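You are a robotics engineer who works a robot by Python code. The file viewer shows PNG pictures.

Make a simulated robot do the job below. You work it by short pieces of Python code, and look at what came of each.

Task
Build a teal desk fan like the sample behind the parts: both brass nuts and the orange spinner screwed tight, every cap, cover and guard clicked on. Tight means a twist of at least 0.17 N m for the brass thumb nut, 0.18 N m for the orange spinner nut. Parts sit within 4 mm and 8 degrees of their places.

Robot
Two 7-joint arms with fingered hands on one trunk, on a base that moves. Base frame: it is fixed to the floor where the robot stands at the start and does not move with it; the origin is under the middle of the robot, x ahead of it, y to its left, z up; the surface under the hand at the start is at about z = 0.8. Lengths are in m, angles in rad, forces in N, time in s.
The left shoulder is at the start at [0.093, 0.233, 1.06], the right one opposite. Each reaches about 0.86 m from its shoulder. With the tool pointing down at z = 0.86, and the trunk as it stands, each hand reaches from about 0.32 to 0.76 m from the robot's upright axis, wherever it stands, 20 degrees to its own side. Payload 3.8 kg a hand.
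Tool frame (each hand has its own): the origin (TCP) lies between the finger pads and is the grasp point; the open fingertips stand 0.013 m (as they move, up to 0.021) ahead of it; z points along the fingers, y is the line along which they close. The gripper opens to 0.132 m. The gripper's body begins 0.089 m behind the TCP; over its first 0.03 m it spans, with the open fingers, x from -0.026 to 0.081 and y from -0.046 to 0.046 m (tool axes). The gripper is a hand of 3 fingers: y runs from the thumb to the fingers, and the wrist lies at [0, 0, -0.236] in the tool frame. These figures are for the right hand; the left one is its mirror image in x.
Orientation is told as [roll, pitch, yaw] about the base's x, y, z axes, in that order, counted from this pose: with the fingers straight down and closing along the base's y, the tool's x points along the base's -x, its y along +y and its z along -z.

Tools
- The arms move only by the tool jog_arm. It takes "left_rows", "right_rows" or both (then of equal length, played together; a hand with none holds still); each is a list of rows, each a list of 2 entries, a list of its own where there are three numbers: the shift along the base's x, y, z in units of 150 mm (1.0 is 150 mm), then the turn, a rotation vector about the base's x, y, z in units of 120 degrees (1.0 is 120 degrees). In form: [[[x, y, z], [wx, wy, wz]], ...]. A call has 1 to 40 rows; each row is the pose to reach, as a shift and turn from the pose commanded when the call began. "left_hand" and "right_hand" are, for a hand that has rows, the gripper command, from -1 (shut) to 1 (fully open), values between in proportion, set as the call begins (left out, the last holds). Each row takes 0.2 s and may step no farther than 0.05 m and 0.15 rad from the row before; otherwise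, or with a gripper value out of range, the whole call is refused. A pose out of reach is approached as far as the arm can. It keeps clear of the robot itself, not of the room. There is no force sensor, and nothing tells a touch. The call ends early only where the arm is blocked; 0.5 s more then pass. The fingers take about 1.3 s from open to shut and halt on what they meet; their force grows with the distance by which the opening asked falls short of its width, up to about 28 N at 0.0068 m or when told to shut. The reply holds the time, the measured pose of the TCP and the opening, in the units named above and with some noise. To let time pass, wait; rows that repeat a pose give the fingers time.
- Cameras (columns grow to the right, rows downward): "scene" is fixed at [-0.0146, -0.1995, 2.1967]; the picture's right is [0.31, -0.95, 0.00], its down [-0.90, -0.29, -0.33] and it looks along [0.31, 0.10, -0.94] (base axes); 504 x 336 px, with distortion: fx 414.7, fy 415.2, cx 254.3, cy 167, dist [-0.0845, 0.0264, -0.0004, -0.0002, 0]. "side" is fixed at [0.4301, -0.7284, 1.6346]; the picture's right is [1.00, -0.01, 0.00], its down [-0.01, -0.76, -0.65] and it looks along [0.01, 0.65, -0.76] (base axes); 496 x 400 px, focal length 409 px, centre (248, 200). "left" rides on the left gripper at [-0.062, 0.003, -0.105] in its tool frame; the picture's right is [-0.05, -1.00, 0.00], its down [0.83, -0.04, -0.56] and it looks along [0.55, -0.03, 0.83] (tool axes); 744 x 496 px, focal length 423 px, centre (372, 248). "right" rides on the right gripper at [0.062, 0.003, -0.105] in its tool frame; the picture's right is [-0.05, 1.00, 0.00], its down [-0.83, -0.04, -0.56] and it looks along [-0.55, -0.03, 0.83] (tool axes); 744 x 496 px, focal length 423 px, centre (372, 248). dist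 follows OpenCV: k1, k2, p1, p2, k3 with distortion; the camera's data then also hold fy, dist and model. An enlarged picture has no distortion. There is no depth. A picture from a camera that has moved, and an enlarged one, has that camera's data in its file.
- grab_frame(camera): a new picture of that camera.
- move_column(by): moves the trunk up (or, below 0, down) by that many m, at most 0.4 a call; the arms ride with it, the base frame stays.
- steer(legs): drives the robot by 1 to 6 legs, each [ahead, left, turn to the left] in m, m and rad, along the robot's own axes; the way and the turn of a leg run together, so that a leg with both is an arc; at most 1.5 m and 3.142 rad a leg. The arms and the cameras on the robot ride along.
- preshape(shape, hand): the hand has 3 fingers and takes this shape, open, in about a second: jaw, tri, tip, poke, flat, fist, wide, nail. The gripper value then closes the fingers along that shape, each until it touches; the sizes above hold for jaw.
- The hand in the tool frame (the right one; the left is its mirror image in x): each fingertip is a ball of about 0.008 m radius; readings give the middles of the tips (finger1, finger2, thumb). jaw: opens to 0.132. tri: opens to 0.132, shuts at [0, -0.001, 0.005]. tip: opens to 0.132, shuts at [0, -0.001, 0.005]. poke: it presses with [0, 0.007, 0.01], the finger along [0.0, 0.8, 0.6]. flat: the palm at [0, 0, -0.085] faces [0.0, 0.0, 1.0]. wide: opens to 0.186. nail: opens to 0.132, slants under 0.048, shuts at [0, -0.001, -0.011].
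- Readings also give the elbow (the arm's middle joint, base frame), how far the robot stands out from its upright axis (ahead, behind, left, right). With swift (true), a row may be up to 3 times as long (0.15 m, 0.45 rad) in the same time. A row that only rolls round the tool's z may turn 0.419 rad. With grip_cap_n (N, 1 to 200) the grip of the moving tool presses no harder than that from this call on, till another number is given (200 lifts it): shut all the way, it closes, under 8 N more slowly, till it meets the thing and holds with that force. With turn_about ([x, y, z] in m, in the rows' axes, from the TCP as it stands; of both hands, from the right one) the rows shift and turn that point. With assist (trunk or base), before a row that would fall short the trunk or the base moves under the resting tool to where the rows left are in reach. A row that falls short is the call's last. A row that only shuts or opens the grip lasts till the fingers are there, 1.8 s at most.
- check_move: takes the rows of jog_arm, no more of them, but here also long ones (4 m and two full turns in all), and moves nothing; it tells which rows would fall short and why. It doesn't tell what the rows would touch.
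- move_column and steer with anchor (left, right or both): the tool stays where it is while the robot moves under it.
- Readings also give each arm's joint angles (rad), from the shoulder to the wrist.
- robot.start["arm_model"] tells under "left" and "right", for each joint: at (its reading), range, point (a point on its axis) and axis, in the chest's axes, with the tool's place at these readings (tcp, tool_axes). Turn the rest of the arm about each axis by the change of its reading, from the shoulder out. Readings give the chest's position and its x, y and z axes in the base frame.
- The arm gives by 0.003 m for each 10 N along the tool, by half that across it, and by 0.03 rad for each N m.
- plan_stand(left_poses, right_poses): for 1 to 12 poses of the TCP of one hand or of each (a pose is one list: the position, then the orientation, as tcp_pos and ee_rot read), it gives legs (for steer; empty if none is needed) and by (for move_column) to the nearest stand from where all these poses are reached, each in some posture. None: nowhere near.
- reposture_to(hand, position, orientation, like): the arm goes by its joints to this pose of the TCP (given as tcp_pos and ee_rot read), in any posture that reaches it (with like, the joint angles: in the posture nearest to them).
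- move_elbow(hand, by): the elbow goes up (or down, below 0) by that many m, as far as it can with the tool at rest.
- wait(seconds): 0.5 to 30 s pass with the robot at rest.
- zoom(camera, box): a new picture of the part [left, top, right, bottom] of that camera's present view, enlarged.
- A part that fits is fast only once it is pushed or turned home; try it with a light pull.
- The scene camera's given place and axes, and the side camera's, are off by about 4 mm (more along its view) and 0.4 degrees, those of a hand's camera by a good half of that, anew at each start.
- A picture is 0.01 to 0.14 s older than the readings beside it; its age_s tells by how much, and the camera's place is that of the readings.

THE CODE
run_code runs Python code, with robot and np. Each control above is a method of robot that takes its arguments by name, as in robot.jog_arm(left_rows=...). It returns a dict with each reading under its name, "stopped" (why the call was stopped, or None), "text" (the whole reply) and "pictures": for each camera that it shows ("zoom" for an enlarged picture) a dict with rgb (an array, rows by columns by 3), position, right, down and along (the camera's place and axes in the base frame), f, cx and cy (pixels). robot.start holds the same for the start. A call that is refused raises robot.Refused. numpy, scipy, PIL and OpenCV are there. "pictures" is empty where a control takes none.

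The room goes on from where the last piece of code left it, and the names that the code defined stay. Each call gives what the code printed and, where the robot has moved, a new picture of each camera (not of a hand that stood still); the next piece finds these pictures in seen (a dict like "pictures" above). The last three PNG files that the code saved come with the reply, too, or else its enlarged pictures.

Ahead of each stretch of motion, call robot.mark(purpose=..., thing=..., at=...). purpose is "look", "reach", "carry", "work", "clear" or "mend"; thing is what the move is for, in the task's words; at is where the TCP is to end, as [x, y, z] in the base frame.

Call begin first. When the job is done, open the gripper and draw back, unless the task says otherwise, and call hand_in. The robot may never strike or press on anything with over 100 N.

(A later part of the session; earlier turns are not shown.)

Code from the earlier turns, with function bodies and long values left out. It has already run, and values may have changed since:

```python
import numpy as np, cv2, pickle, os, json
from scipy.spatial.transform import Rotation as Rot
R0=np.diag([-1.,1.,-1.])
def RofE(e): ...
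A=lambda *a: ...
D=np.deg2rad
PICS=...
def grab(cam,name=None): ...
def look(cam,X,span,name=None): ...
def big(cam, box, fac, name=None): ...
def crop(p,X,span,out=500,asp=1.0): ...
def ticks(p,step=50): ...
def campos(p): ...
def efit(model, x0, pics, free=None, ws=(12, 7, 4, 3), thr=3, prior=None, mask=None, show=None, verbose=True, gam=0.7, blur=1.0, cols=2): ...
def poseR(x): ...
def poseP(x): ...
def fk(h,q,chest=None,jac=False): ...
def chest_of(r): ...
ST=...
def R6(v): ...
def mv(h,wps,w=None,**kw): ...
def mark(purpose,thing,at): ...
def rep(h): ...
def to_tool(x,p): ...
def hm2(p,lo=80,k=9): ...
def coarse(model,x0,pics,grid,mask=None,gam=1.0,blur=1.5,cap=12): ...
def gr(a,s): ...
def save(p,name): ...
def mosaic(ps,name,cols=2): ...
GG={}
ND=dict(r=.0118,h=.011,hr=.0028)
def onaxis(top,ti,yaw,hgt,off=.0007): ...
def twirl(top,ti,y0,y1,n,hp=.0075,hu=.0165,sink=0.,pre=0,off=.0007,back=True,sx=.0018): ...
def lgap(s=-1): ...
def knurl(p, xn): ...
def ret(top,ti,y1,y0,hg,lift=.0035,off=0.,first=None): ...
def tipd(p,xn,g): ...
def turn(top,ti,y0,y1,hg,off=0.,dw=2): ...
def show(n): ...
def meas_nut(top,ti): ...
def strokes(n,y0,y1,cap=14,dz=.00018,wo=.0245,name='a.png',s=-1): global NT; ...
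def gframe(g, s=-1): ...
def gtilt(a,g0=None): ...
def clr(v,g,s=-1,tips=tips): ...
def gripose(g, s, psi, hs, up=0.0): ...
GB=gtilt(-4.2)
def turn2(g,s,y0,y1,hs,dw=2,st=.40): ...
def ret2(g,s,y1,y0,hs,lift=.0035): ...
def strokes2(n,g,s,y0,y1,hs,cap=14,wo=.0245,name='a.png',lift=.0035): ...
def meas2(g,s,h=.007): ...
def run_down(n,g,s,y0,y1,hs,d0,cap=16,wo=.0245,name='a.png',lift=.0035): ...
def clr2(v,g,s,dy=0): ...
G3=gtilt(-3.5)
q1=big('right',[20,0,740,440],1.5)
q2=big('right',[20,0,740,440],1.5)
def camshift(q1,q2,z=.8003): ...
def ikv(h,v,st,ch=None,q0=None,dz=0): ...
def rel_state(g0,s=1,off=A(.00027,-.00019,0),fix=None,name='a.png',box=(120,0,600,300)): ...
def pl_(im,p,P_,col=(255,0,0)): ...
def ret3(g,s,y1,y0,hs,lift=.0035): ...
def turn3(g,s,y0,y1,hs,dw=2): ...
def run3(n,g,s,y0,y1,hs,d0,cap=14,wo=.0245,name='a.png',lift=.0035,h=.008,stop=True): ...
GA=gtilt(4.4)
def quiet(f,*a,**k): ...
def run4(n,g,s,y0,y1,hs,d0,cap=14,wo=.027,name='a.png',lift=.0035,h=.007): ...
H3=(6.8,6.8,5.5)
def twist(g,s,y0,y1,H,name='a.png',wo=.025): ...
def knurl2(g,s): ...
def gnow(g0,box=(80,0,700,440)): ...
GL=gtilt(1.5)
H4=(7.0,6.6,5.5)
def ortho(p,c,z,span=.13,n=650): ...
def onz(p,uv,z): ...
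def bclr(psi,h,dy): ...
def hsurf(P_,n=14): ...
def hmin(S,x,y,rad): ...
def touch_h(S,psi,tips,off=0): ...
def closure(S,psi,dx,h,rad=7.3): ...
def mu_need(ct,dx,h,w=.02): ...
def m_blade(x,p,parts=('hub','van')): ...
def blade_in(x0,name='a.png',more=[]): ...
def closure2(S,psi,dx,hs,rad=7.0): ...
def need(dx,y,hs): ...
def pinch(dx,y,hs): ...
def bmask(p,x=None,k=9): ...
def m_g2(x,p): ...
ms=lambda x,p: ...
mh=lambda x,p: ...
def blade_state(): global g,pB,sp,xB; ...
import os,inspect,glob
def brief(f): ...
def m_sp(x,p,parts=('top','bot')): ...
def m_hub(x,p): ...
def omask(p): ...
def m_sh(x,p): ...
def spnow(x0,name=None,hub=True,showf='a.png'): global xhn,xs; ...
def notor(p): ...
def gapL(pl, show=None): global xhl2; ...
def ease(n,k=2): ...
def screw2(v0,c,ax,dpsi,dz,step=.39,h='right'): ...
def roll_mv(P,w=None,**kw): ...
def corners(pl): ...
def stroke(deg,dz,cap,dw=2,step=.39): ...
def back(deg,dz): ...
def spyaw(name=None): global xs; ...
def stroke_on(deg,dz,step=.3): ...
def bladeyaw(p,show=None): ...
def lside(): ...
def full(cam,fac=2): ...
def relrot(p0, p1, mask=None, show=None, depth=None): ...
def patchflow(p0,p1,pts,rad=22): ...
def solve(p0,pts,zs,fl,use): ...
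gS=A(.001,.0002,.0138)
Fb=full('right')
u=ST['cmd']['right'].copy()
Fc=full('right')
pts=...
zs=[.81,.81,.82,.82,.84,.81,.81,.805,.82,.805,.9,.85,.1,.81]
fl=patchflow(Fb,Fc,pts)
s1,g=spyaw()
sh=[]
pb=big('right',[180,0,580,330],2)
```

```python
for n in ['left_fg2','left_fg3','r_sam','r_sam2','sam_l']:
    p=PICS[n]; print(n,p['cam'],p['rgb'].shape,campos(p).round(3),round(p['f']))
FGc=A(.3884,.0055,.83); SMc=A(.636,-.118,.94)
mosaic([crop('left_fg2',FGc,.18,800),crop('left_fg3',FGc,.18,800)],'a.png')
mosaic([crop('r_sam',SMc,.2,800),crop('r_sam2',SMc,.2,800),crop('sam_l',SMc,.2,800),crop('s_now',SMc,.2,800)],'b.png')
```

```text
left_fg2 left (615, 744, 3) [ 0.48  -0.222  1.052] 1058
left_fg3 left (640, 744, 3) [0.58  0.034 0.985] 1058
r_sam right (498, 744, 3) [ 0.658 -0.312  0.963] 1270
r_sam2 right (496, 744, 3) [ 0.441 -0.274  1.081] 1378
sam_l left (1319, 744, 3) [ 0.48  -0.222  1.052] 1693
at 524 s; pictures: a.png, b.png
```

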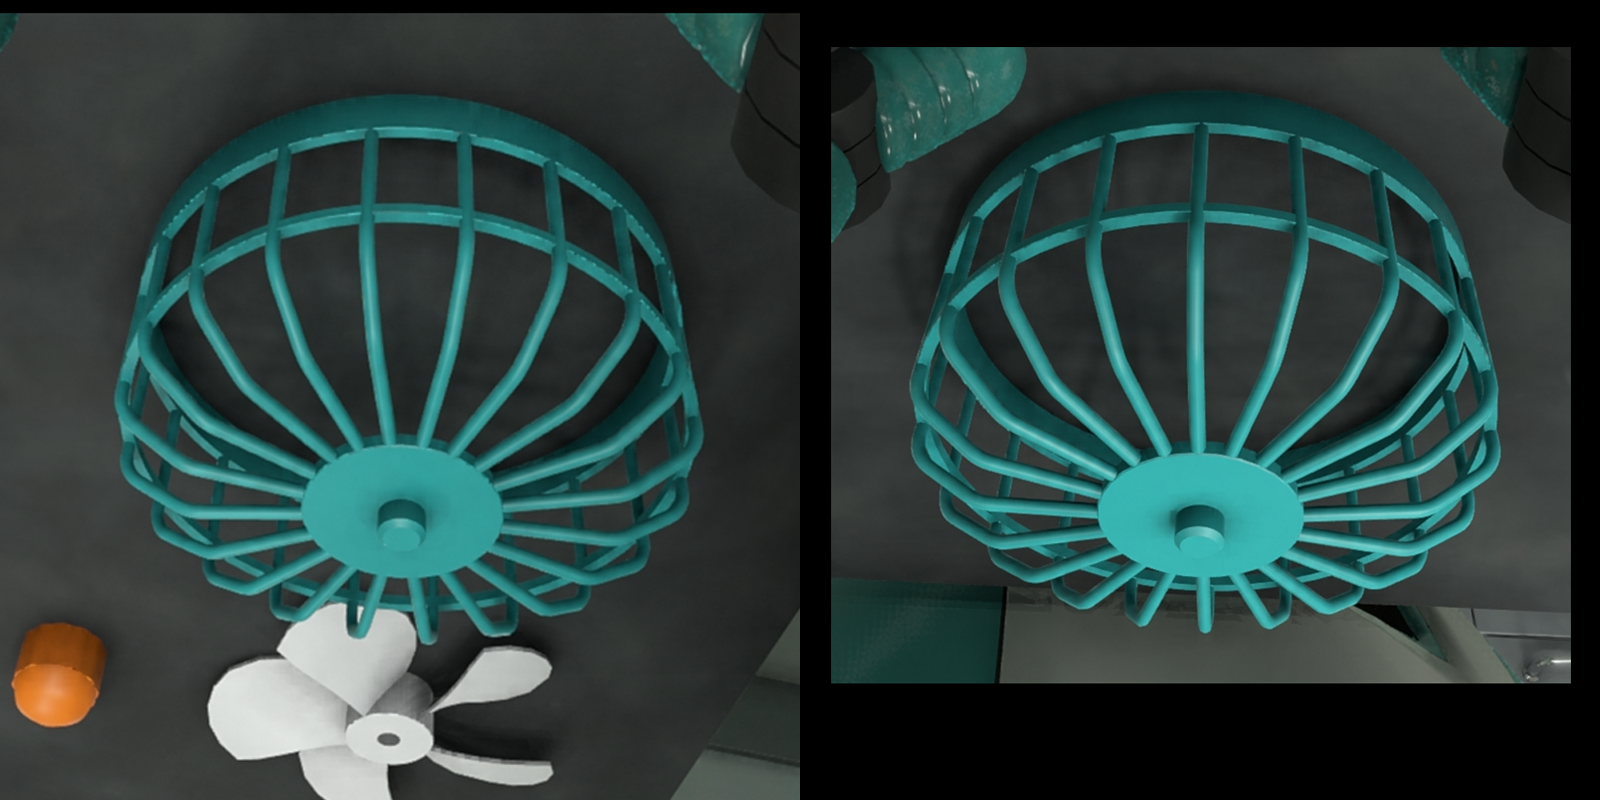

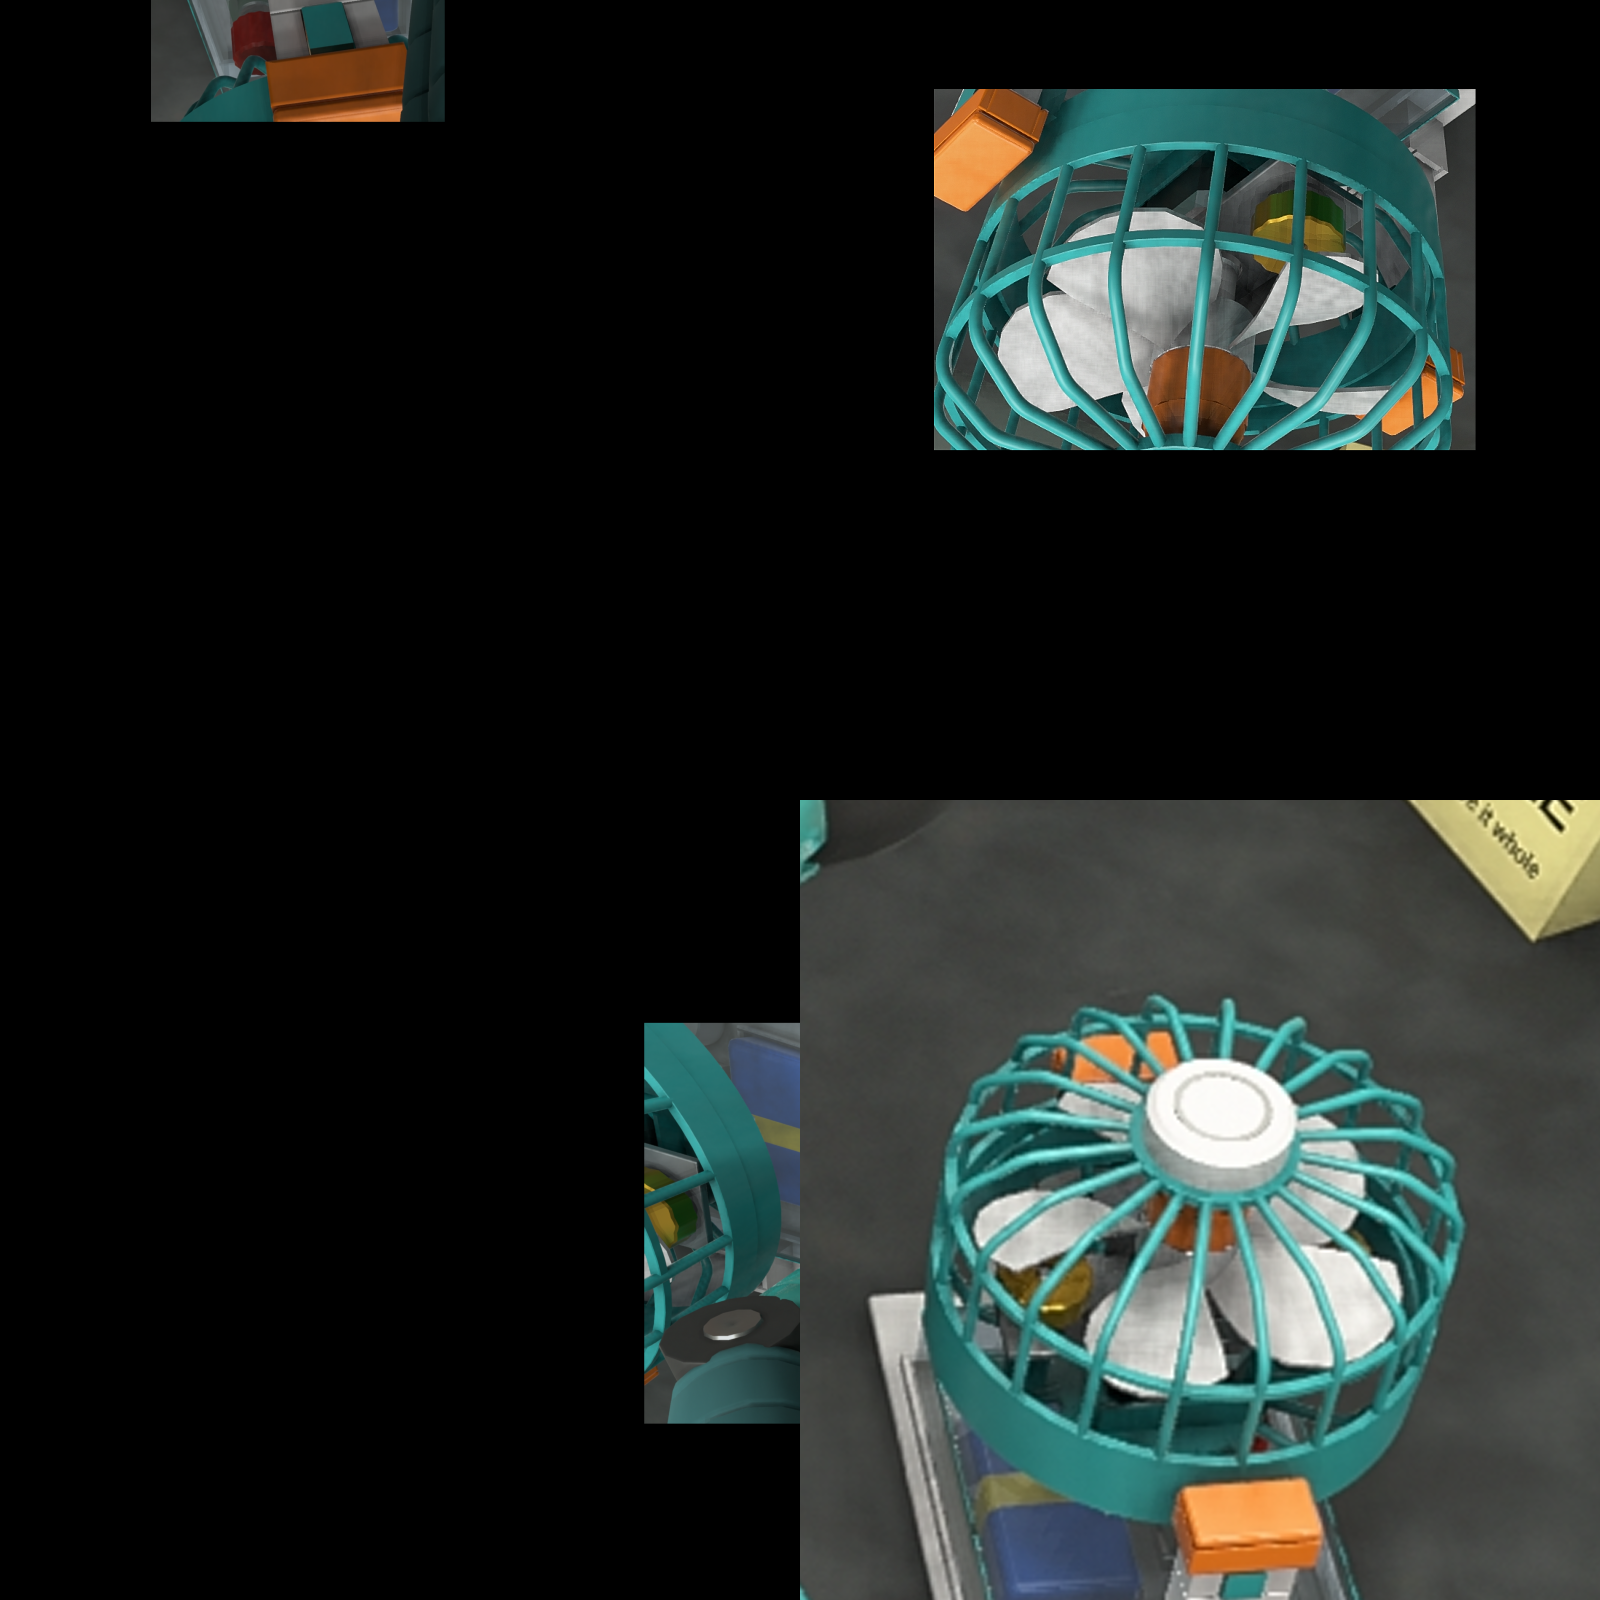

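```python
prev=None
for i,l in enumerate(ST['log']):
    if 'right_tcp_pos' not in l: continue
    p=np.array(l['right_tcp_pos'])
    if 250<l['t']<452 and abs(p[1]+.24)<.03 and p[2]<.945:
        q=np.array(l['right_joint angles']); P_,R=fk('right',q,chest_of(l)); y=np.degrees(np.arctan2((R@R0.T)[1,0],(R@R0.T)[0,0]))
        print(i,'%.1f'%l['t'],p,'yaw %.2f fk %.2f'%(np.degrees(l['right_ee_rot'][2]),y),'w',l['right_width'],(np.array(l['right_fingertips'])[:,1]*1000).round(1), l['stopped'] or '')
```

```text
] yaw 50.02 fk 50.00 w 0.025 [ 16.5  18.2 -20.3] 
119 255.9 [ 0.4354 -0.2451  0.9177] yaw -33.29 fk -33.31 w 0.0204 [ 13.7  14.8 -18.7] 
120 257.7 [ 0.4371 -0.2461  0.9181] yaw 50.13 fk 50.15 w 0.0256 [ 18.7  19.3 -19.6] 
121 259.5 [ 0.4352 -0.2452  0.9184] yaw -33.29 fk -33.24 w 0.0198 [ 14.3  15.5 -19.6] 
122 261.2 [ 0.4355 -0.2452  0.9181] yaw 50.08 fk 50.05 w 0.0238 [ 16.1  17.7 -21. ] 
123 263.1 [ 0.4348 -0.2461  0.9187] yaw -33.46 fk -33.40 w 0.019 [ 13.   15.2 -17.6] 
124 264.9 [ 0.4357 -0.2452  0.9188] yaw 49.85 fk 49.82 w 0.0253 [ 20.3  20.2 -21. ] 
125 266.8 [ 0.4356 -0.2445  0.9153] yaw -33.29 fk -33.31 w 0.0188 [ 14.9  15.1 -18.2] 
126 268.5 [ 0.4369 -0.2465  0.9176] yaw 46.98 fk 47.06 w 0.0243 [ 17.1  19.  -21.2] 
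127 270.4 [ 0.4344 -0.2457  0.917 ] yaw -33.75 fk -33.80 w 0.0192 [ 15.1  15.7 -16.4] 
128 272.0 [ 0.4361 -0.2455  0.9172] yaw 46.87 fk 46.89 w 0.0242 [ 17.4  18.9 -18.4] 
129 273.8 [ 0.4356 -0.2446  0.9165] yaw -33.29 fk -33.16 w 0.0208 [ 14.1  15.5 -17.9] 
130 275.5 [ 0.4367 -0.2469  0.9168] yaw 47.27 fk 47.30 w 0.0225 [ 16.2  17.5 -18.4] 
131 277.5 [ 0.4368 -0.2458  0.9158] yaw -33.46 fk -33.41 w 0.0195 [ 15.1  15.4 -17.1] 
132 279.1 [ 0.4364 -0.2454  0.9165] yaw 47.04 fk 47.13 w 0.0241 [ 16.5  18.5 -19.2] 
133 281.0 [ 0.4359 -0.2454  0.917 ] yaw -33.35 fk -33.40 w 0.0187 [ 14.5  15.4 -16.7] 
134 282.7 [ 0.4356 -0.2456  0.9175] yaw 47.21 fk 47.07 w 0.0246 [ 16.7  20.3 -19.8] 
135 284.8 [ 0.4354 -0.2456  0.9176] yaw -33.52 fk -33.47 w 0.0198 [ 15.2  14.5 -17.5] 
136 286.5 [ 0.4361 -0.2455  0.9179] yaw 45.89 fk 45.93 w 0.0246 [ 18.6  18.4 -18.6] 
137 288.6 [ 0.4357 -0.2447  0.9159] yaw -33.40 fk -33.41 w 0.0187 [ 13.6  14.6 -17.6] 
138 290.3 [ 0.4365 -0.2451  0.9172] yaw 46.29 fk 46.32 w 0.0242 [ 16.8  19.1 -20. ] 
139 292.2 [ 0.4354 -0.2441  0.9152] yaw -33.46 fk -33.44 w 0.0191 [ 14.1  15.1 -18. ] 
140 293.9 [ 0.4367 -0.2464  0.9168] yaw 46.41 fk 46.25 w 0.0228 [ 16.3  17.6 -20.4] 
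141 295.7 [ 0.4358 -0.2458  0.9152] yaw -33.58 fk -33.51 w 0.0192 [ 14.1  15.9 -17.6] 
142 297.4 [ 0.4375 -0.2463  0.9166] yaw 46.07 fk 46.03 w 0.0233 [ 15.5  19.  -19.3] 
143 299.2 [ 0.434  -0.2448  0.9158] yaw -32.43 fk -32.35 w 0.0188 [ 10.6  18.8 -15.3] 
144 300.8 [ 0.4382 -0.2441  0.9147] yaw 22.40 fk 22.21 w 0.0245 [ 14.1  21.6 -20.8] 
145 302.6 [ 0.4367 -0.2468  0.9154] yaw 3.61 fk 3.60 w 0.0193 [ 13.   15.3 -18. ] 
146 303.9 [ 0.4364 -0.2463  0.9153] yaw 16.10 fk 16.11 w 0.0233 [ 14.9  16.9 -19.8] 
147 304.8 [ 0.4369 -0.2461  0.9153] yaw 16.10 fk 16.05 w 0.0202 [ 13.1  16.  -18.7] 
148 305.9 [ 0.4366 -0.246   0.9157] yaw 3.44 fk 3.27 w 0.0205 [ 12.3  15.6 -18.7] 
149 307.0 [ 0.4359 -0.2459  0.9157] yaw -1.66 fk -1.63 w 0.0202 [ 10.6  14.9 -17.9] 
150 307.6 [ 0.4359 -0.2459  0.9157] yaw -1.72 fk -1.69 w 0.0223 [ 13.2  17.9 -19. ] 
153 315.5 [ 0.7944 -0.223   0.8147] yaw 6.30 fk 6.25 w 0.0354 [ 25.2  24.8 -26.4] 
154 316.6 [ 0.7934 -0.225   0.8146] yaw 6.19 fk 6.27 w 0.0193 [ 15.6  16.5 -21.4] 
156 321.0 [ 0.5074 -0.2401  0.936 ] yaw -0.46 fk -0.48 w 0.018 [ 13.5  14.7 -17.9] 
157 321.8 [ 0.5083 -0.2368  0.9337] yaw -0.46 fk -0.37 w 0.018 [ 13.5  14.7 -17.9] 
158 322.9 [ 0.5091 -0.2368  0.9249] yaw -0.46 fk -0.36 w 0.018 [ 13.5  14.7 -17.9] 
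159 324.4 [ 0.5136 -0.2353  0.9157] yaw -0.29 fk -0.44 w 0.0181 [ 13.2  14.7 -17.9] 
160 325.9 [ 0.5132 -0.2369  0.9193] yaw 47.38 fk 47.37 w 0.0221 [ 16.1  16.8 -19.3] 
161 327.8 [ 0.5136 -0.2396  0.9198] yaw -51.68 fk -51.78 w 0.0178 [ 17.3   7.8 -17.2] 
162 329.4 [ 0.5122 -0.2366  0.9206] yaw 47.10 fk 47.01 w 0.0232 [ 19.5  12.9 -20.6] 
163 331.3 [ 0.513  -0.2355  0.9167] yaw -33.86 fk -33.98 w 0.019 [ 14.9  14.1 -17.2] 
164 332.9 [ 0.5126 -0.2365  0.9188] yaw 47.56 fk 47.44 w 0.0226 [ 17.7  16.8 -19.9] 
165 334.7 [ 0.512  -0.2375  0.9169] yaw -33.98 fk -33.94 w 0.0186 [ 14.2  15.3 -17.8] 
166 336.2 [ 0.5117 -0.237   0.9168] yaw 47.15 fk 47.24 w 0.0236 [ 17.   18.3 -20.1] 
167 338.2 [ 0.5122 -0.238   0.9169] yaw -33.63 fk -33.70 w 0.0169 [ 13.5  14.6 -18.4] 
168 339.8 [ 0.5125 -0.2374  0.9171] yaw 48.24 fk 48.32 w 0.0278 [ 20.9  21.7 -21.1] 
169 342.4 [ 0.5122 -0.2371  0.9172] yaw -33.92 fk -33.94 w 0.0205 [ 14.7  14.6 -19.3] 
170 344.1 [ 0.5138 -0.2359  0.9185] yaw 48.13 fk 48.10 w 0.0249 [ 17.5  16.9 -20. ] 
171 346.0 [ 0.5119 -0.2377  0.9174] yaw -33.75 fk -33.69 w 0.019 [ 14.1  14.1 -18.3] 
172 347.6 [ 0.5117 -0.2375  0.9173] yaw 48.41 fk 48.26 w 0.0247 [ 17.8  18.1 -20.4] 
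173 349.4 [ 0.5123 -0.2376  0.9171] yaw -33.92 fk -33.95 w 0.0191 [ 13.8  13.5 -18.7] 
174 351.2 [ 0.5126 -0.2365  0.918 ] yaw 48.30 fk 48.26 w 0.0284 [ 21.2  21.7 -22.9] 
175 353.1 [ 0.5127 -0.2358  0.9175] yaw -33.92 fk -33.93 w 0.0181 [ 14.1  14.  -17.3] 
176 354.8 [ 0.5117 -0.2344  0.9173] yaw 48.41 fk 48.45 w 0.0265 [ 19.6  19.2 -21. ] 
177 356.7 [ 0.5123 -0.2372  0.9178] yaw -33.80 fk -33.85 w 0.0197 [ 15.   15.1 -17.7] 
178 358.4 [ 0.5132 -0.237   0.9181] yaw 48.07 fk 48.21 w 0.0247 [ 18.8  19.7 -19.6] 
179 360.3 [ 0.5122 -0.2379  0.9187] yaw -33.86 fk -33.85 w 0.0193 [ 14.   14.8 -17.6] 
180 362.0 [ 0.5129 -0.2362  0.9181] yaw 48.47 fk 48.46 w 0.0259 [ 20.   20.9 -22.3] 
181 363.9 [ 0.5126 -0.2372  0.917 ] yaw -33.98 fk -34.02 w 0.0205 [ 15.6  13.4 -18.2] 
182 365.6 [ 0.5123 -0.2363  0.9174] yaw 48.24 fk 48.23 w 0.0258 [ 20.8  20.7 -20.9] 
183 367.5 [ 0.5105 -0.2371  0.9166] yaw -33.17 fk -33.08 w 0.0204 [ 12.6  11.8 -18. ] 
184 369.5 [ 0.5118 -0.236   0.9173] yaw 48.19 fk 48.35 w 0.0255 [ 19.9  20.6 -20.1] 
185 371.4 [ 0.5103 -0.2363  0.9183] yaw -32.14 fk -32.30 w 0.0191 [ 12.9  13.1 -18.5] 
186 373.4 [ 0.5119 -0.235   0.9175] yaw 47.96 fk 48.05 w 0.0265 [ 19.9  21.2 -20.8] 
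187 375.0 [ 0.5133 -0.2384  0.9155] yaw -26.07 fk -26.05 w 0.0212 [ 14.3  16.1 -19.1] 
188 376.8 [ 0.5162 -0.2381  0.9177] yaw 48.30 fk 48.33 w 0.0234 [ 17.3  18.2 -19.2] 
189 378.5 [ 0.5135 -0.2368  0.9176] yaw -27.27 fk -27.33 w 0.0177 [ 14.1  15.5 -17.8] 
190 380.9 [ 0.5142 -0.2379  0.917 ] yaw 48.36 fk 48.34 w 0.0258 [ 19.4  20.7 -19.7] 
191 382.6 [ 0.5134 -0.2368  0.9172] yaw -27.27 fk -27.20 w 0.0182 [ 14.6  15.6 -16.7] 
192 385.8 [ 0.5154 -0.238   0.9182] yaw 48.24 fk 48.23 w 0.0258 [ 18.1  20.1 -19.6] 
193 387.5 [ 0.5136 -0.2359  0.9169] yaw -26.93 fk -26.91 w 0.0189 [ 14.3  14.7 -18.9] 
194 389.2 [ 0.5125 -0.2356  0.917 ] yaw 48.01 fk 48.16 w 0.024 [ 17.7  18.  -19.3] 
195 390.9 [ 0.5142 -0.2369  0.9176] yaw -27.10 fk -27.24 w 0.018 [ 14.3  14.8 -17.7] 
196 392.6 [ 0.5149 -0.2367  0.9183] yaw 48.19 fk 48.33 w 0.0257 [ 19.7  20.9 -20.1] 
197 394.3 [ 0.5142 -0.2355  0.9159] yaw -27.04 fk -27.04 w 0.0196 [ 14.4  15.1 -18. ] 
198 397.5 [ 0.5158 -0.2375  0.9176] yaw 48.41 fk 48.32 w 0.0261 [ 17.8  19.5 -20.6] 
199 399.1 [ 0.5132 -0.2373  0.9171] yaw -27.16 fk -27.30 w 0.0201 [ 14.2  14.6 -18.7] 
200 400.7 [ 0.5125 -0.2356  0.9186] yaw 47.78 fk 47.76 w 0.0268 [ 21.   21.5 -21.1] 
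201 402.4 [ 0.5134 -0.2349  0.9179] yaw -27.04 fk -27.00 w 0.0196 [ 12.7  15.3 -17.6] 
202 404.1 [ 0.5129 -0.2366  0.9156] yaw 48.30 fk 48.35 w 0.0244 [ 16.7  19.  -20.5] 
203 405.8 [ 0.5131 -0.2358  0.9163] yaw -5.79 fk -5.83 w 0.0178 [ 11.2  16.7 -16.5] 
204 406.9 [ 0.514  -0.2355  0.9145] yaw 9.17 fk 9.06 w 0.0228 [ 16.1  21.5 -20.5] 
205 407.7 [ 0.5135 -0.2349  0.9142] yaw 9.63 fk 9.65 w 0.0179 [ 15.   13.1 -18.5] 
206 408.8 [ 0.5134 -0.2368  0.9139] yaw -4.47 fk -4.44 w 0.0174 [ 15.2  13.3 -17.1] 
207 409.8 [ 0.5137 -0.2364  0.914 ] yaw 9.28 fk 9.34 w 0.0234 [ 18.1  16.6 -20.3] 
208 411.8 [ 0.5136 -0.2372  0.9143] yaw -4.24 fk -4.32 w 0.0179 [ 14.9  12.7 -17.5] 
209 412.9 [ 0.5141 -0.2356  0.9158] yaw 11.34 fk 11.39 w 0.0242 [ 18.2  15.7 -20.3] 
210 414.8 [ 0.5141 -0.2384  0.9153] yaw -4.47 fk -4.58 w 0.0175 [ 16.1  11.7 -16.5] 
211 415.9 [ 0.5098 -0.2359  0.9167] yaw 13.69 fk 13.61 w 0.026 [ 20.8  16.7 -19.7] 
212 417.3 [ 0.51   -0.2363  0.9164] yaw -1.60 fk -1.40 w 0.0181 [ 15.2  13.1 -16.9] 
213 418.6 [ 0.5115 -0.2362  0.9318] yaw 14.50 fk 14.56 w 0.0248 [ 19.3  18.1 -20.6] 
231 446.6 [ 0.483  -0.2313  0.9357] yaw 50.02 fk 49.95 w 0.0922 [ 49.3  56.8 -58.8]
at 524 s; pictures: none, as the robot has not moved
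```

```python
import linecache
ks=sorted([k for k in linecache.cache if k.startswith('code')],key=lambda k:int(k[4:])); print(len(ks),ks[:3],ks[-3:])
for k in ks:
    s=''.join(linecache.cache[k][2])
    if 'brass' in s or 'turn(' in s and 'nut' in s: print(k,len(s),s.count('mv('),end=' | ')
```

```text
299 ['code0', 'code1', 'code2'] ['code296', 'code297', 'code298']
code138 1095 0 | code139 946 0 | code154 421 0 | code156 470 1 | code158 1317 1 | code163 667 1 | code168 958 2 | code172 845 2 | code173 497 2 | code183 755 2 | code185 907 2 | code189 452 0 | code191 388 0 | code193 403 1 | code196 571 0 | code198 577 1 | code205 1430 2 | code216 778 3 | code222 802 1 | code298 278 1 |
at 524 s; pictures: none, as the robot has not moved
```

```python
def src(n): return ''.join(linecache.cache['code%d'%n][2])
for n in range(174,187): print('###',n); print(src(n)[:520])
```

```text
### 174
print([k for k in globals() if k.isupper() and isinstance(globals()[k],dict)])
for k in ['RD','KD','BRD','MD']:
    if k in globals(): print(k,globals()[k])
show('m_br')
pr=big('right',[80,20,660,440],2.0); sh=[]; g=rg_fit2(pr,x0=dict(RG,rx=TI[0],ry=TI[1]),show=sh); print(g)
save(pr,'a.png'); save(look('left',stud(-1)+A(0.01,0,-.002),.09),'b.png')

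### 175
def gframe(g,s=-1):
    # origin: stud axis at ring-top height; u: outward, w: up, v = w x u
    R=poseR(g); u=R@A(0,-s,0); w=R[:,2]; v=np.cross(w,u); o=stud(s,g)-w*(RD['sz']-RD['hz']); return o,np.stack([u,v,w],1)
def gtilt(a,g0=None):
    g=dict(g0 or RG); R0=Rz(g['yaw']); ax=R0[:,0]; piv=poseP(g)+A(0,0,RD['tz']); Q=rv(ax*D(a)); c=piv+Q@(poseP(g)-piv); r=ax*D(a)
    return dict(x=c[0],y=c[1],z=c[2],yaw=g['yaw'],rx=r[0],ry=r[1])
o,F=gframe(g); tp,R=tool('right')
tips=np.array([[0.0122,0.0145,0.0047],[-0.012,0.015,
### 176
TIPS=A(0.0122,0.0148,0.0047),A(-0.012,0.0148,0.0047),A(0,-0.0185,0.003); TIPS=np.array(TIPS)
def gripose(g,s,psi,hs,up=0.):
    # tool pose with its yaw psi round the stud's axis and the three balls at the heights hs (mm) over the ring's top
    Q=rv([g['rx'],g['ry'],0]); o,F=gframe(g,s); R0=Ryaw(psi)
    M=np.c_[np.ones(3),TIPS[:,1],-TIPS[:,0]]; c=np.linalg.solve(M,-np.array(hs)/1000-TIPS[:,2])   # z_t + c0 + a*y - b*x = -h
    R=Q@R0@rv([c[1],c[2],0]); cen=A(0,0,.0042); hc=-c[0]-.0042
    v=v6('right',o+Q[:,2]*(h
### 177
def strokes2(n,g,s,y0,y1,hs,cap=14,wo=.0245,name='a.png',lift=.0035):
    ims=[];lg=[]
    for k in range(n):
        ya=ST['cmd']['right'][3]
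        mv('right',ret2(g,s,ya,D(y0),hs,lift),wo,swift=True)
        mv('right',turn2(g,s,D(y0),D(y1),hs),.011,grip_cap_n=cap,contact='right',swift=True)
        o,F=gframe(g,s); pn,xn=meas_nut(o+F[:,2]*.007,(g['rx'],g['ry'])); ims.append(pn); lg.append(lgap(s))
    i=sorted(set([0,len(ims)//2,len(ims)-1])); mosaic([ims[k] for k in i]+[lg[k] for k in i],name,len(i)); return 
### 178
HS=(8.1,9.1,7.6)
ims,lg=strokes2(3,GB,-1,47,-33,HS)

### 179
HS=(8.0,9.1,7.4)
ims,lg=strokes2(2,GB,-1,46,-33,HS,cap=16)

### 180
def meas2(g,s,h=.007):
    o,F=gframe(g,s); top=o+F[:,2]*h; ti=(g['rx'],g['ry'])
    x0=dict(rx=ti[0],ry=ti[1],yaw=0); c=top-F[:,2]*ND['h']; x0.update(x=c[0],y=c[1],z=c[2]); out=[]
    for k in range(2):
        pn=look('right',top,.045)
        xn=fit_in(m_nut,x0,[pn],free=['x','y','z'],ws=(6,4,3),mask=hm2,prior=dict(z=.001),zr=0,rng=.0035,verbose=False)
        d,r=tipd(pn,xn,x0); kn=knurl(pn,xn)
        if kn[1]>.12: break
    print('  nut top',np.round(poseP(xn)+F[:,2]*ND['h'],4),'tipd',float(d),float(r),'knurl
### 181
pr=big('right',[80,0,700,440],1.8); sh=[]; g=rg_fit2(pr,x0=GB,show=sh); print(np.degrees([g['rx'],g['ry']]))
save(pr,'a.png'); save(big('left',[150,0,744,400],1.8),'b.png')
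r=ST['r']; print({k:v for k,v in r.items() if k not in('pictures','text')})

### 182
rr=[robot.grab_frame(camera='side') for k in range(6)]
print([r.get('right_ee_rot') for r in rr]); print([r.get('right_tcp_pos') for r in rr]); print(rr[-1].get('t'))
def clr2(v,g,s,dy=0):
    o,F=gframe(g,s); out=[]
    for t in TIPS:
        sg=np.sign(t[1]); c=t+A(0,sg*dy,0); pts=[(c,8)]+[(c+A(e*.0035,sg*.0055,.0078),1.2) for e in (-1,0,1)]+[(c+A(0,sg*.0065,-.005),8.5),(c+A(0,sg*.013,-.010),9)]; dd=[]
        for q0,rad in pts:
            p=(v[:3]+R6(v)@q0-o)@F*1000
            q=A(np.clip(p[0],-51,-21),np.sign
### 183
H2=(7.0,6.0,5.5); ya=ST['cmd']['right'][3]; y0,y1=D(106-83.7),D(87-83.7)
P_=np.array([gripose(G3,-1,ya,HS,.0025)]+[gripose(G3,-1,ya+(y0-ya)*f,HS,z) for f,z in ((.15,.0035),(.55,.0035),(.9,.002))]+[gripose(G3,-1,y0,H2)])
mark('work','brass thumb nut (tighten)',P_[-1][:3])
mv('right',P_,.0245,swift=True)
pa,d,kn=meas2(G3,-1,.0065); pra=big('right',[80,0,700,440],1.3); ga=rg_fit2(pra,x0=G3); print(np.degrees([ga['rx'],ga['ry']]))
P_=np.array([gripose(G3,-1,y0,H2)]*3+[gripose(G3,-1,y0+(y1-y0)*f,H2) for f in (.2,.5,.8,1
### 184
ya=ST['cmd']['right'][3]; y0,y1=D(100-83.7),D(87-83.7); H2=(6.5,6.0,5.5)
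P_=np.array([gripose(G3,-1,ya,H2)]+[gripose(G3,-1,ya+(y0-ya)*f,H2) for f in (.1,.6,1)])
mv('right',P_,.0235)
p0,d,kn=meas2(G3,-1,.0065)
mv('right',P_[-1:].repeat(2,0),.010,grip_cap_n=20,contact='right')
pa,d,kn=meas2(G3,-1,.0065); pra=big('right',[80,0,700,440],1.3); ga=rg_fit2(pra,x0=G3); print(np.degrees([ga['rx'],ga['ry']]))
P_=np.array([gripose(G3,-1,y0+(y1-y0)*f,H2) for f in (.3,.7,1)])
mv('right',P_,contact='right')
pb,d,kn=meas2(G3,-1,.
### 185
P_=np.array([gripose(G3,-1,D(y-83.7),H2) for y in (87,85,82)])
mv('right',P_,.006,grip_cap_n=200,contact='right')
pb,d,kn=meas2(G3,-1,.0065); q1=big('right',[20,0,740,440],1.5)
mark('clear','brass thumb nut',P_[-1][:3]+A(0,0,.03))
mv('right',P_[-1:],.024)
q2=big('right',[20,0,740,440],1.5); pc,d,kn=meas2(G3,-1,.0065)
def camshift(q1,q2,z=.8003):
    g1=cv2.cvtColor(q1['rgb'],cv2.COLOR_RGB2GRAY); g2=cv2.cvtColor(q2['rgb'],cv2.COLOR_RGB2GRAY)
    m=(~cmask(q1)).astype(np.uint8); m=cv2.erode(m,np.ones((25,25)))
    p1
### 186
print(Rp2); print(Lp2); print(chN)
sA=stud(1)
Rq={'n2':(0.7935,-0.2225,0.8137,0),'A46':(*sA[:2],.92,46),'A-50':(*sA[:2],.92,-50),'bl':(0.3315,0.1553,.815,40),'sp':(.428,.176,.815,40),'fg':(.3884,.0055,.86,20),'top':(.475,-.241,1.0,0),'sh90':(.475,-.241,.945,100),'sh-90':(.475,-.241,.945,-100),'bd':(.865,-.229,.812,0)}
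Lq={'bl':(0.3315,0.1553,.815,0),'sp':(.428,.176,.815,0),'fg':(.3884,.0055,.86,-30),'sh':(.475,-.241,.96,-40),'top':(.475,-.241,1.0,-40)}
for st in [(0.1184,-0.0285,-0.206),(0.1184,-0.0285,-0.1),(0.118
at 524 s; pictures: none, as the robot has not moved
```

```python
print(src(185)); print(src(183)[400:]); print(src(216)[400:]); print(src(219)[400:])
for n in ['q1','q2','pra','prb']:
    p=globals().get(n); print(n,type(p), campos(p).round(4) if isinstance(p,dict) else '')
print(len(os.listdir('pics')), sorted(os.listdir('pics'))[:5])
```

```text
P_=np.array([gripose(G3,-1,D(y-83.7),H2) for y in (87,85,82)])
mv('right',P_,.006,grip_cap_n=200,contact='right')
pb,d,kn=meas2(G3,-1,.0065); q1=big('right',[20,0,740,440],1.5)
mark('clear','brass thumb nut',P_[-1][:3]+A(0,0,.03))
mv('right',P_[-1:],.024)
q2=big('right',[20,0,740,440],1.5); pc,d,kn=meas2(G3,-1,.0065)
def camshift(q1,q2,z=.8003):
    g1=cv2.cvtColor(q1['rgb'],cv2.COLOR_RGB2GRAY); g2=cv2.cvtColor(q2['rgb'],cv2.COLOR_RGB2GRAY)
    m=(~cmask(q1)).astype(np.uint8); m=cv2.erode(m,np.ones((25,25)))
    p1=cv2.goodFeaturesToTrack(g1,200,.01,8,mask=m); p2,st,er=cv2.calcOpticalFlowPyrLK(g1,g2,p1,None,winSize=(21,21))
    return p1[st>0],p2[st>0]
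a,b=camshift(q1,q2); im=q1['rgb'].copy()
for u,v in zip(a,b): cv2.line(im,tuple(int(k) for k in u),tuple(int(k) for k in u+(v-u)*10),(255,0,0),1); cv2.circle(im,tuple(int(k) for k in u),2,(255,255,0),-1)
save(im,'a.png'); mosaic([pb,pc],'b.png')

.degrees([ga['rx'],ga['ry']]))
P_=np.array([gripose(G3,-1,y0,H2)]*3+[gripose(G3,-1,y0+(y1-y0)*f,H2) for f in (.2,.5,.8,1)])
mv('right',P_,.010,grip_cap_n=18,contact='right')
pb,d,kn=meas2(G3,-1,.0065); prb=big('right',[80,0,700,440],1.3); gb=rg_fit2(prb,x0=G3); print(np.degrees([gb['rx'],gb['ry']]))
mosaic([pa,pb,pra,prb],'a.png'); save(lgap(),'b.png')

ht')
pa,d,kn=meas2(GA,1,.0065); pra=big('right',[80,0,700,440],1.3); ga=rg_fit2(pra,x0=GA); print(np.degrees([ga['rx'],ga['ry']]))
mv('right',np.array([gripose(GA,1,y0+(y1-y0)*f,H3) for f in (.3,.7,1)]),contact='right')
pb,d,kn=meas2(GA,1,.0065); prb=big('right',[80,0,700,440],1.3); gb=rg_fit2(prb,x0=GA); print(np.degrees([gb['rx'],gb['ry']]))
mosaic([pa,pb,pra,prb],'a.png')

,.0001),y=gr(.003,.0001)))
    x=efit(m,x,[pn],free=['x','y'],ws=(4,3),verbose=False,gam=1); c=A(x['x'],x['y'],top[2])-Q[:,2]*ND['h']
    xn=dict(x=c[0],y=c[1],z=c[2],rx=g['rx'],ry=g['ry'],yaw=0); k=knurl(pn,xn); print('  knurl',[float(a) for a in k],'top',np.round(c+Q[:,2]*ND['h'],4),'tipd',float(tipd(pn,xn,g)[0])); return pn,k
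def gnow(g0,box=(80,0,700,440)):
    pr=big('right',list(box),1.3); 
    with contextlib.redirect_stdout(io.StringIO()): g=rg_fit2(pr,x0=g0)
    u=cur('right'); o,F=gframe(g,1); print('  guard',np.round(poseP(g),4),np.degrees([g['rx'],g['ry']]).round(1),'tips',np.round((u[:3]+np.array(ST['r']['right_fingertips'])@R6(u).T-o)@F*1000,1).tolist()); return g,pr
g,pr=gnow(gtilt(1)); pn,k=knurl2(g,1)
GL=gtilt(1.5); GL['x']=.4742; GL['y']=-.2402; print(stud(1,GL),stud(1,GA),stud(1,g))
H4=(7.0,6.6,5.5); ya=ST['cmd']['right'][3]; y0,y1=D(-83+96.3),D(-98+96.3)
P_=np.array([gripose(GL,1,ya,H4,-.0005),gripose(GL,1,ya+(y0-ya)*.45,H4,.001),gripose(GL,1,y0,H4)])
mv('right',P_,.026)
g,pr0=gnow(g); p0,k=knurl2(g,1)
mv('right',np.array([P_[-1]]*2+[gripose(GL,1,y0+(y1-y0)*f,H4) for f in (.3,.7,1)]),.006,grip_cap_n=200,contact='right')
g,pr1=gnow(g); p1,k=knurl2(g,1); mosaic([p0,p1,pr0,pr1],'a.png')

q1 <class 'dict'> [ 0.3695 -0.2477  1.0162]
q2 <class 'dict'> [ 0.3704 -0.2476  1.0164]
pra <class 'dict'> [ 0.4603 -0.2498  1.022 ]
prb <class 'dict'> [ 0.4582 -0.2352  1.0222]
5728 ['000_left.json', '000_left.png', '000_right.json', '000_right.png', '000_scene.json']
at 524 s; pictures: none, as the robot has not moved
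```

```python
fs=sorted(glob.glob('pics/*_right.json'),key=lambda f:int(os.path.basename(f).split('_')[0])); print(len(fs)); print(open(fs[300]).read())
a,b=camshift(q1,q2); im=q1['rgb'].copy()
for u,v in zip(a,b): cv2.line(im,tuple(int(k) for k in u),tuple(int(k) for k in u+(v-u)*10),(255,0,0),1); cv2.circle(im,tuple(int(k) for k in u),2,(255,255,0),-1)
mosaic([ticks(dict(q1,rgb=im)),q2],'a.png',1)
```

```text
656
{"position": [0.3902, -0.2939, 1.0245], "right": [-0.7848, 0.6168, -0.0609], "down": [0.4649, 0.6508, 0.6002], "along": [0.4098, 0.4427, -0.7975], "f": 423.2, "cx": 372.0, "cy": 248.0, "age_s": 0.022}
at 524 s; pictures: a.png
```

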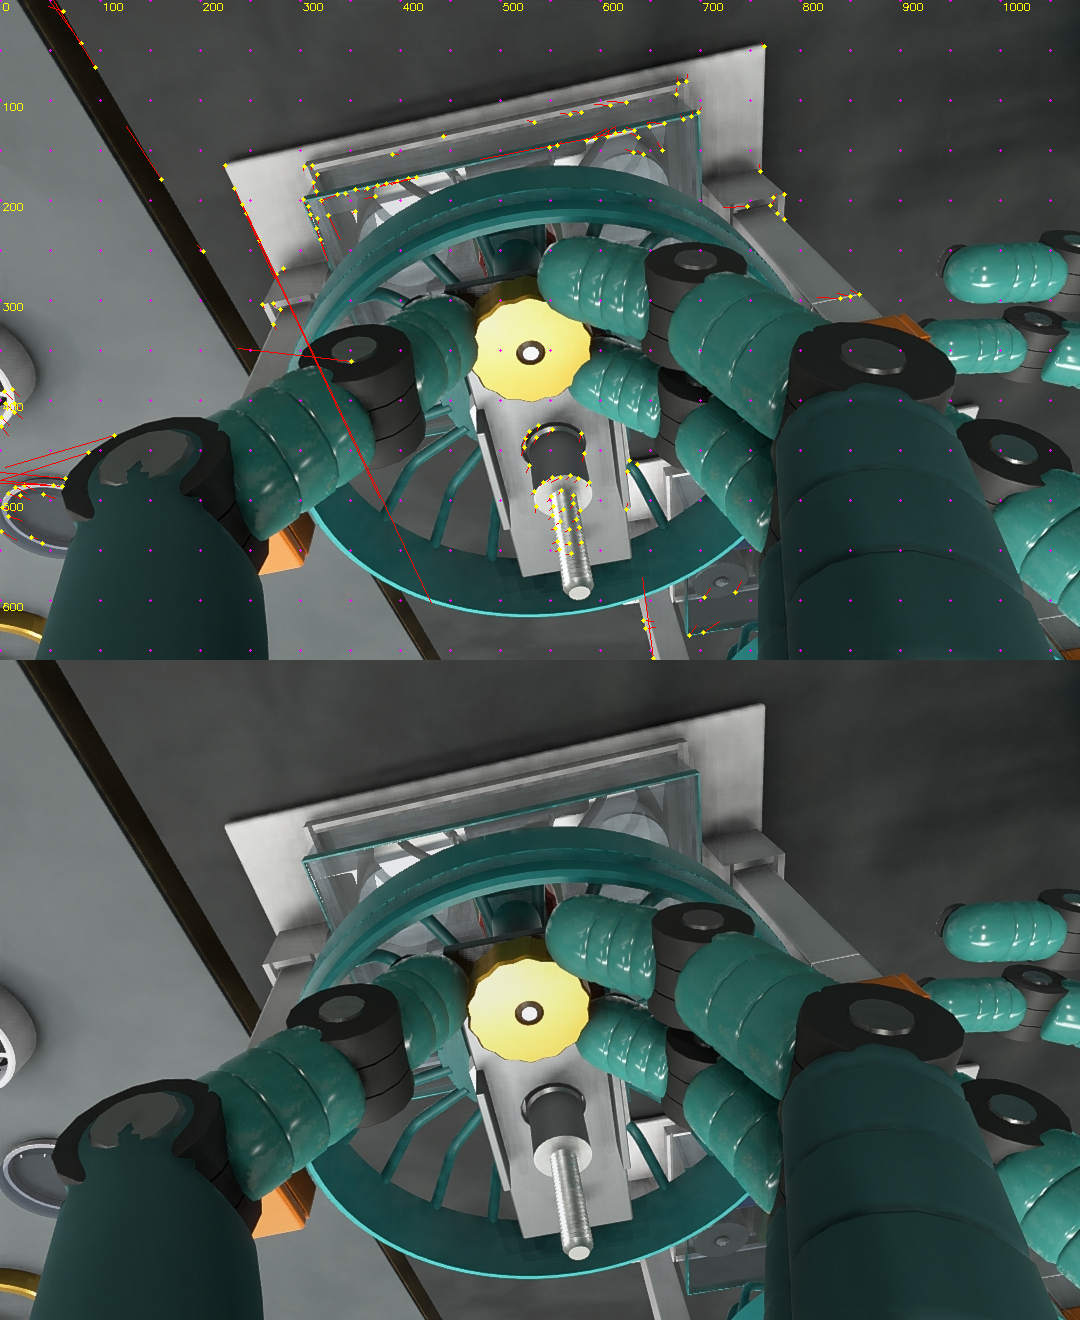

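```python
def lagz(i,v):
    l=ST['log'][i]; Rc=R6(v); R1=RofE(l['right_ee_rot']); R2=fk('right',np.array(l['right_joint angles']),chest_of(l))[1]
    e=[np.degrees(Rot.from_matrix(R@Rc.T).as_rotvec()) for R in (R1,R2)]; ax=-Rc[:,2]
    print(i,'lag about axis: read %.2f fk %.2f'%(e[0]@ax,e[1]@ax),' other',e[0][:2].round(2),e[1][:2].round(2),' dp mm',((np.array(l['right_tcp_pos'])-v[:3])*1000).round(1),'tips',(np.array(l['right_fingertips'])[:,1]*1000).round(1))
print('nut A')
HSa=(8.0,9.1,7.4)
for i,y in ((137,-33),(139,-33),(140,46),(141,-33),(142,46),(143,-33)): lagz(i,gripose(GB,-1,D(y),HSa))
Ha=(7.0,6.0,5.5); Hb=(6.5,6.0,5.5)
for i,y,H in ((144,106,Ha),(145,87,Ha),(146,100,Hb),(147,100,Hb),(148,87,Hb),(149,82,Hb),(150,82,Hb)): lagz(i,gripose(G3,-1,D(y-83.7),H))
print('nut B')
for i,y in ((199,-27),(200,48),(201,-27),(202,48),(203,-6)): lagz(i,gripose(GA,1,D(y),(9.9,9.6,8.0) if i<202 else (9.5,8.5,7.5)))
for i,y,H in ((204,-87,H3),(205,-87,H3),(206,-101,H3),(207,-87,H3),(208,-101,H3),(209,-85,(7.2,7.2,5.8)),(210,-101,(7.2,7.2,5.8))): lagz(i,gripose(GA,1,D(y+96.3),H))
for i,y in ((211,-83),(212,-98)): lagz(i,gripose(GL,1,D(y+96.3),H4))
lagz(213,gripose(GL,1,D(-98+96.3+16),H4,.016))
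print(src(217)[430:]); print(ND)
LL=[l for l in ST['log'] if 505<l['t']<524]; print(np.degrees(np.std([l['left_ee_rot'] for l in LL],0)))
```

```text
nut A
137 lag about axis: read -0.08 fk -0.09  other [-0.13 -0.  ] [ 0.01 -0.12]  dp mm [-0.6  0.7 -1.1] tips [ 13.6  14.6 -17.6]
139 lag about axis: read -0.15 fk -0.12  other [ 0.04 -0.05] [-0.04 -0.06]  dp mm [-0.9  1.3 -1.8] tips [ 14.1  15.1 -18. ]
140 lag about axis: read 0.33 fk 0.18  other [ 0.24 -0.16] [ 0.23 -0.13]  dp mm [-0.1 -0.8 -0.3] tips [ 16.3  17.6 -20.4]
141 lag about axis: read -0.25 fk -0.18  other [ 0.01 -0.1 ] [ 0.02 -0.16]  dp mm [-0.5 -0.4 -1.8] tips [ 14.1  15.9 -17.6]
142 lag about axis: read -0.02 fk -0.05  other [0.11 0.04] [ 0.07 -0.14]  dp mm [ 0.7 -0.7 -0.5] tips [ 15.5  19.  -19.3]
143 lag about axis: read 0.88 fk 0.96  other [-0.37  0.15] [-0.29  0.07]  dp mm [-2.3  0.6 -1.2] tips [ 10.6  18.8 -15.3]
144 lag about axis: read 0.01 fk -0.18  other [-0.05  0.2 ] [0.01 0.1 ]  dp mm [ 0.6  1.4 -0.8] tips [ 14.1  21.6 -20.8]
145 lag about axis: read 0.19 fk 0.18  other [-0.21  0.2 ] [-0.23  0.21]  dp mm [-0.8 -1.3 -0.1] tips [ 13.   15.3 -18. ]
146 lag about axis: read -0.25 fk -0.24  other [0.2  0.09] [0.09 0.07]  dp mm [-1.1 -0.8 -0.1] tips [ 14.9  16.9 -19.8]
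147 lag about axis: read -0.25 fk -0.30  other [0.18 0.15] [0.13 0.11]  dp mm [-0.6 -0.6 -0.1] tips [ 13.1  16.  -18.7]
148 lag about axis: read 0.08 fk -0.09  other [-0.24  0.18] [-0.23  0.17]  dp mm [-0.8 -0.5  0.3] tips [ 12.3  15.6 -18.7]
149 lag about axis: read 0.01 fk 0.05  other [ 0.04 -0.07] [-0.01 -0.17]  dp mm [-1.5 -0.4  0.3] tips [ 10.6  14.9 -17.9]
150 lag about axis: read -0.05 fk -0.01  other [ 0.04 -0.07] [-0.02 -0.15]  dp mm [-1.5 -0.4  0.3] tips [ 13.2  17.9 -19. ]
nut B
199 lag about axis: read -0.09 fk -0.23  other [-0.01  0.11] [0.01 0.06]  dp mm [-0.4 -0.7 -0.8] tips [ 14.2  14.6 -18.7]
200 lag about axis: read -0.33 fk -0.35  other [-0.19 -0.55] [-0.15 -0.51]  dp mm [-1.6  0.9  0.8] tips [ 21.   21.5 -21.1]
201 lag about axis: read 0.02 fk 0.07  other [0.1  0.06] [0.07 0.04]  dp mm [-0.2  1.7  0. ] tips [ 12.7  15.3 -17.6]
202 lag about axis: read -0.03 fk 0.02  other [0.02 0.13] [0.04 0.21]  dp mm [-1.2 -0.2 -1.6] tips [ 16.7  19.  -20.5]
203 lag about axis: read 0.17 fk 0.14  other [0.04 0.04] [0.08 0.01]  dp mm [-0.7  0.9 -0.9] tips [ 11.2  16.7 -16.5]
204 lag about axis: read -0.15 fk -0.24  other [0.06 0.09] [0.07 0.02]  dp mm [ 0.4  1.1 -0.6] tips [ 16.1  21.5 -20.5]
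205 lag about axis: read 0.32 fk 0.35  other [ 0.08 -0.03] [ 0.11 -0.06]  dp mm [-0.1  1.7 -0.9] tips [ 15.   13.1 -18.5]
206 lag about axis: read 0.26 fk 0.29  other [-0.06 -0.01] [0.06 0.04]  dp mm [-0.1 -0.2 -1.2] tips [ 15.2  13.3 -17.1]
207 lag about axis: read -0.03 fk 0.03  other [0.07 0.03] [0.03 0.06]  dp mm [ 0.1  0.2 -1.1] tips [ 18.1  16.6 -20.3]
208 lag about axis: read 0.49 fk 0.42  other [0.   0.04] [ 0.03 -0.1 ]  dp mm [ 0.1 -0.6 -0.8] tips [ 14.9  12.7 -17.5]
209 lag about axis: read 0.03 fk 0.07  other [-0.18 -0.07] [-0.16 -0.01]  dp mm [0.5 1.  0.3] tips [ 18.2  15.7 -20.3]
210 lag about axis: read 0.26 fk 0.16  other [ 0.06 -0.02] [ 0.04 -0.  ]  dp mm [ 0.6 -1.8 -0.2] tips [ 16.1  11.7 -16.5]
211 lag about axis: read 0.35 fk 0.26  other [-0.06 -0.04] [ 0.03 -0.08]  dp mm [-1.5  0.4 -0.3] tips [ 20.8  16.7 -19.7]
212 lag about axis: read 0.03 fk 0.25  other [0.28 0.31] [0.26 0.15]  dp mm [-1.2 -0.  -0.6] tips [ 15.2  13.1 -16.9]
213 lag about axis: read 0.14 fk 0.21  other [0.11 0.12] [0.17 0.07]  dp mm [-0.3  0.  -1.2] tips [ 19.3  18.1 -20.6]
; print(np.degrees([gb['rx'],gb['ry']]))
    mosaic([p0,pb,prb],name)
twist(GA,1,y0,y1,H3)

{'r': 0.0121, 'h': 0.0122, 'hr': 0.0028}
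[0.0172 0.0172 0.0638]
at 524 s; pictures: none, as the robot has not moved
```

```python
def headfit(x0=None,show=None):
    pb=big('right',[170,0,590,330],2); m=lambda x,p:m_blade(x,p,('van',))
    x0=dict(x0 or dict(x=.4745,y=-.239,z=.9205,yaw=D(58),rx=0,ry=0)); best=None
    piv=.036
    def mm(x,p):
        y=dict(x); y['x']=x['x']+piv*x['ry']; return m(y,p)
    x0['x']-=piv*x0['ry']
    x=coarse(mm,x0,[pb],dict(x=gr(.0015,.0005),y=gr(.002,.0005),yaw=gr(D(4),D(1)),ry=gr(.08,.016)),hm2,gam=1.)
    x['x']+=piv*x['ry']
    x=efit(m,x,[pb],free=['x','y','z','yaw','rx','ry'],ws=(5,3,3),mask=hm2,show=show,verbose=False,gam=1.,prior=dict(z=.001,yaw=.3,rx=.02,ry=.1))
    R=poseR(x); c=poseP(x)+R[:,2]*.0144; pr=look('right',c+A(0,0,.006),.06)
    s=coarse(m_sp,dict(x=c[0],y=c[1],z=c[2],yaw=0,rx=x['rx'],ry=x['ry']),[pr],dict(x=gr(.0012,.0002),y=gr(.0012,.0002),yaw=gr(D(15),D(2))),hm2,gam=.7)
    s=efit(m_sp,s,[pr],free=['x','y','z','yaw'],ws=(4,3,3),mask=hm2,show=show,prior=dict(z=.0005,yaw=.3),verbose=False); g=to_tool(s,pr)
    print('blade',poseP(x),'yaw %.1f tilt'%np.degrees(x['yaw']),np.degrees([x['rx'],x['ry']]).round(1),'spinner',poseP(s),'yaw %.1f'%(np.degrees(s['yaw'])%30),'rel %.1f'%(np.degrees(s['yaw']-x['yaw'])%30),'in hand',(g[0]*1000).round(1))
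    return x,s
sh=[]; xb_,xs=headfit(show=sh); mosaic(sh+[lside(),grab('left')],'a.png'); rep('left')
```

```text
blade [ 0.4738 -0.2376  0.9204] yaw 57.9 tilt [-0.8 -1.2] spinner [ 0.4729 -0.2384  0.9339] yaw 29.4 rel 1.5 in hand [ 3.1 -4.4 12.7]
t 524.0 left p [ 0.4689 -0.1392  0.9002] yaw -3.46 tilt [-44.08   2.38] | meas-cmd mm [ 1.9 -0.7  7. ] deg [-0.36 -1.13  0.01] | w 0.0436 tips [[-0.0123, 0.0297, 0.0048], [0.0125, 0.0299, 0.0056], [0.0003, -0.0315, 0.0038]] q [2.023, 0.789, -1.279, 2.164, -1.606, 0.796, 0.129]
at 524 s; pictures: a.png
```

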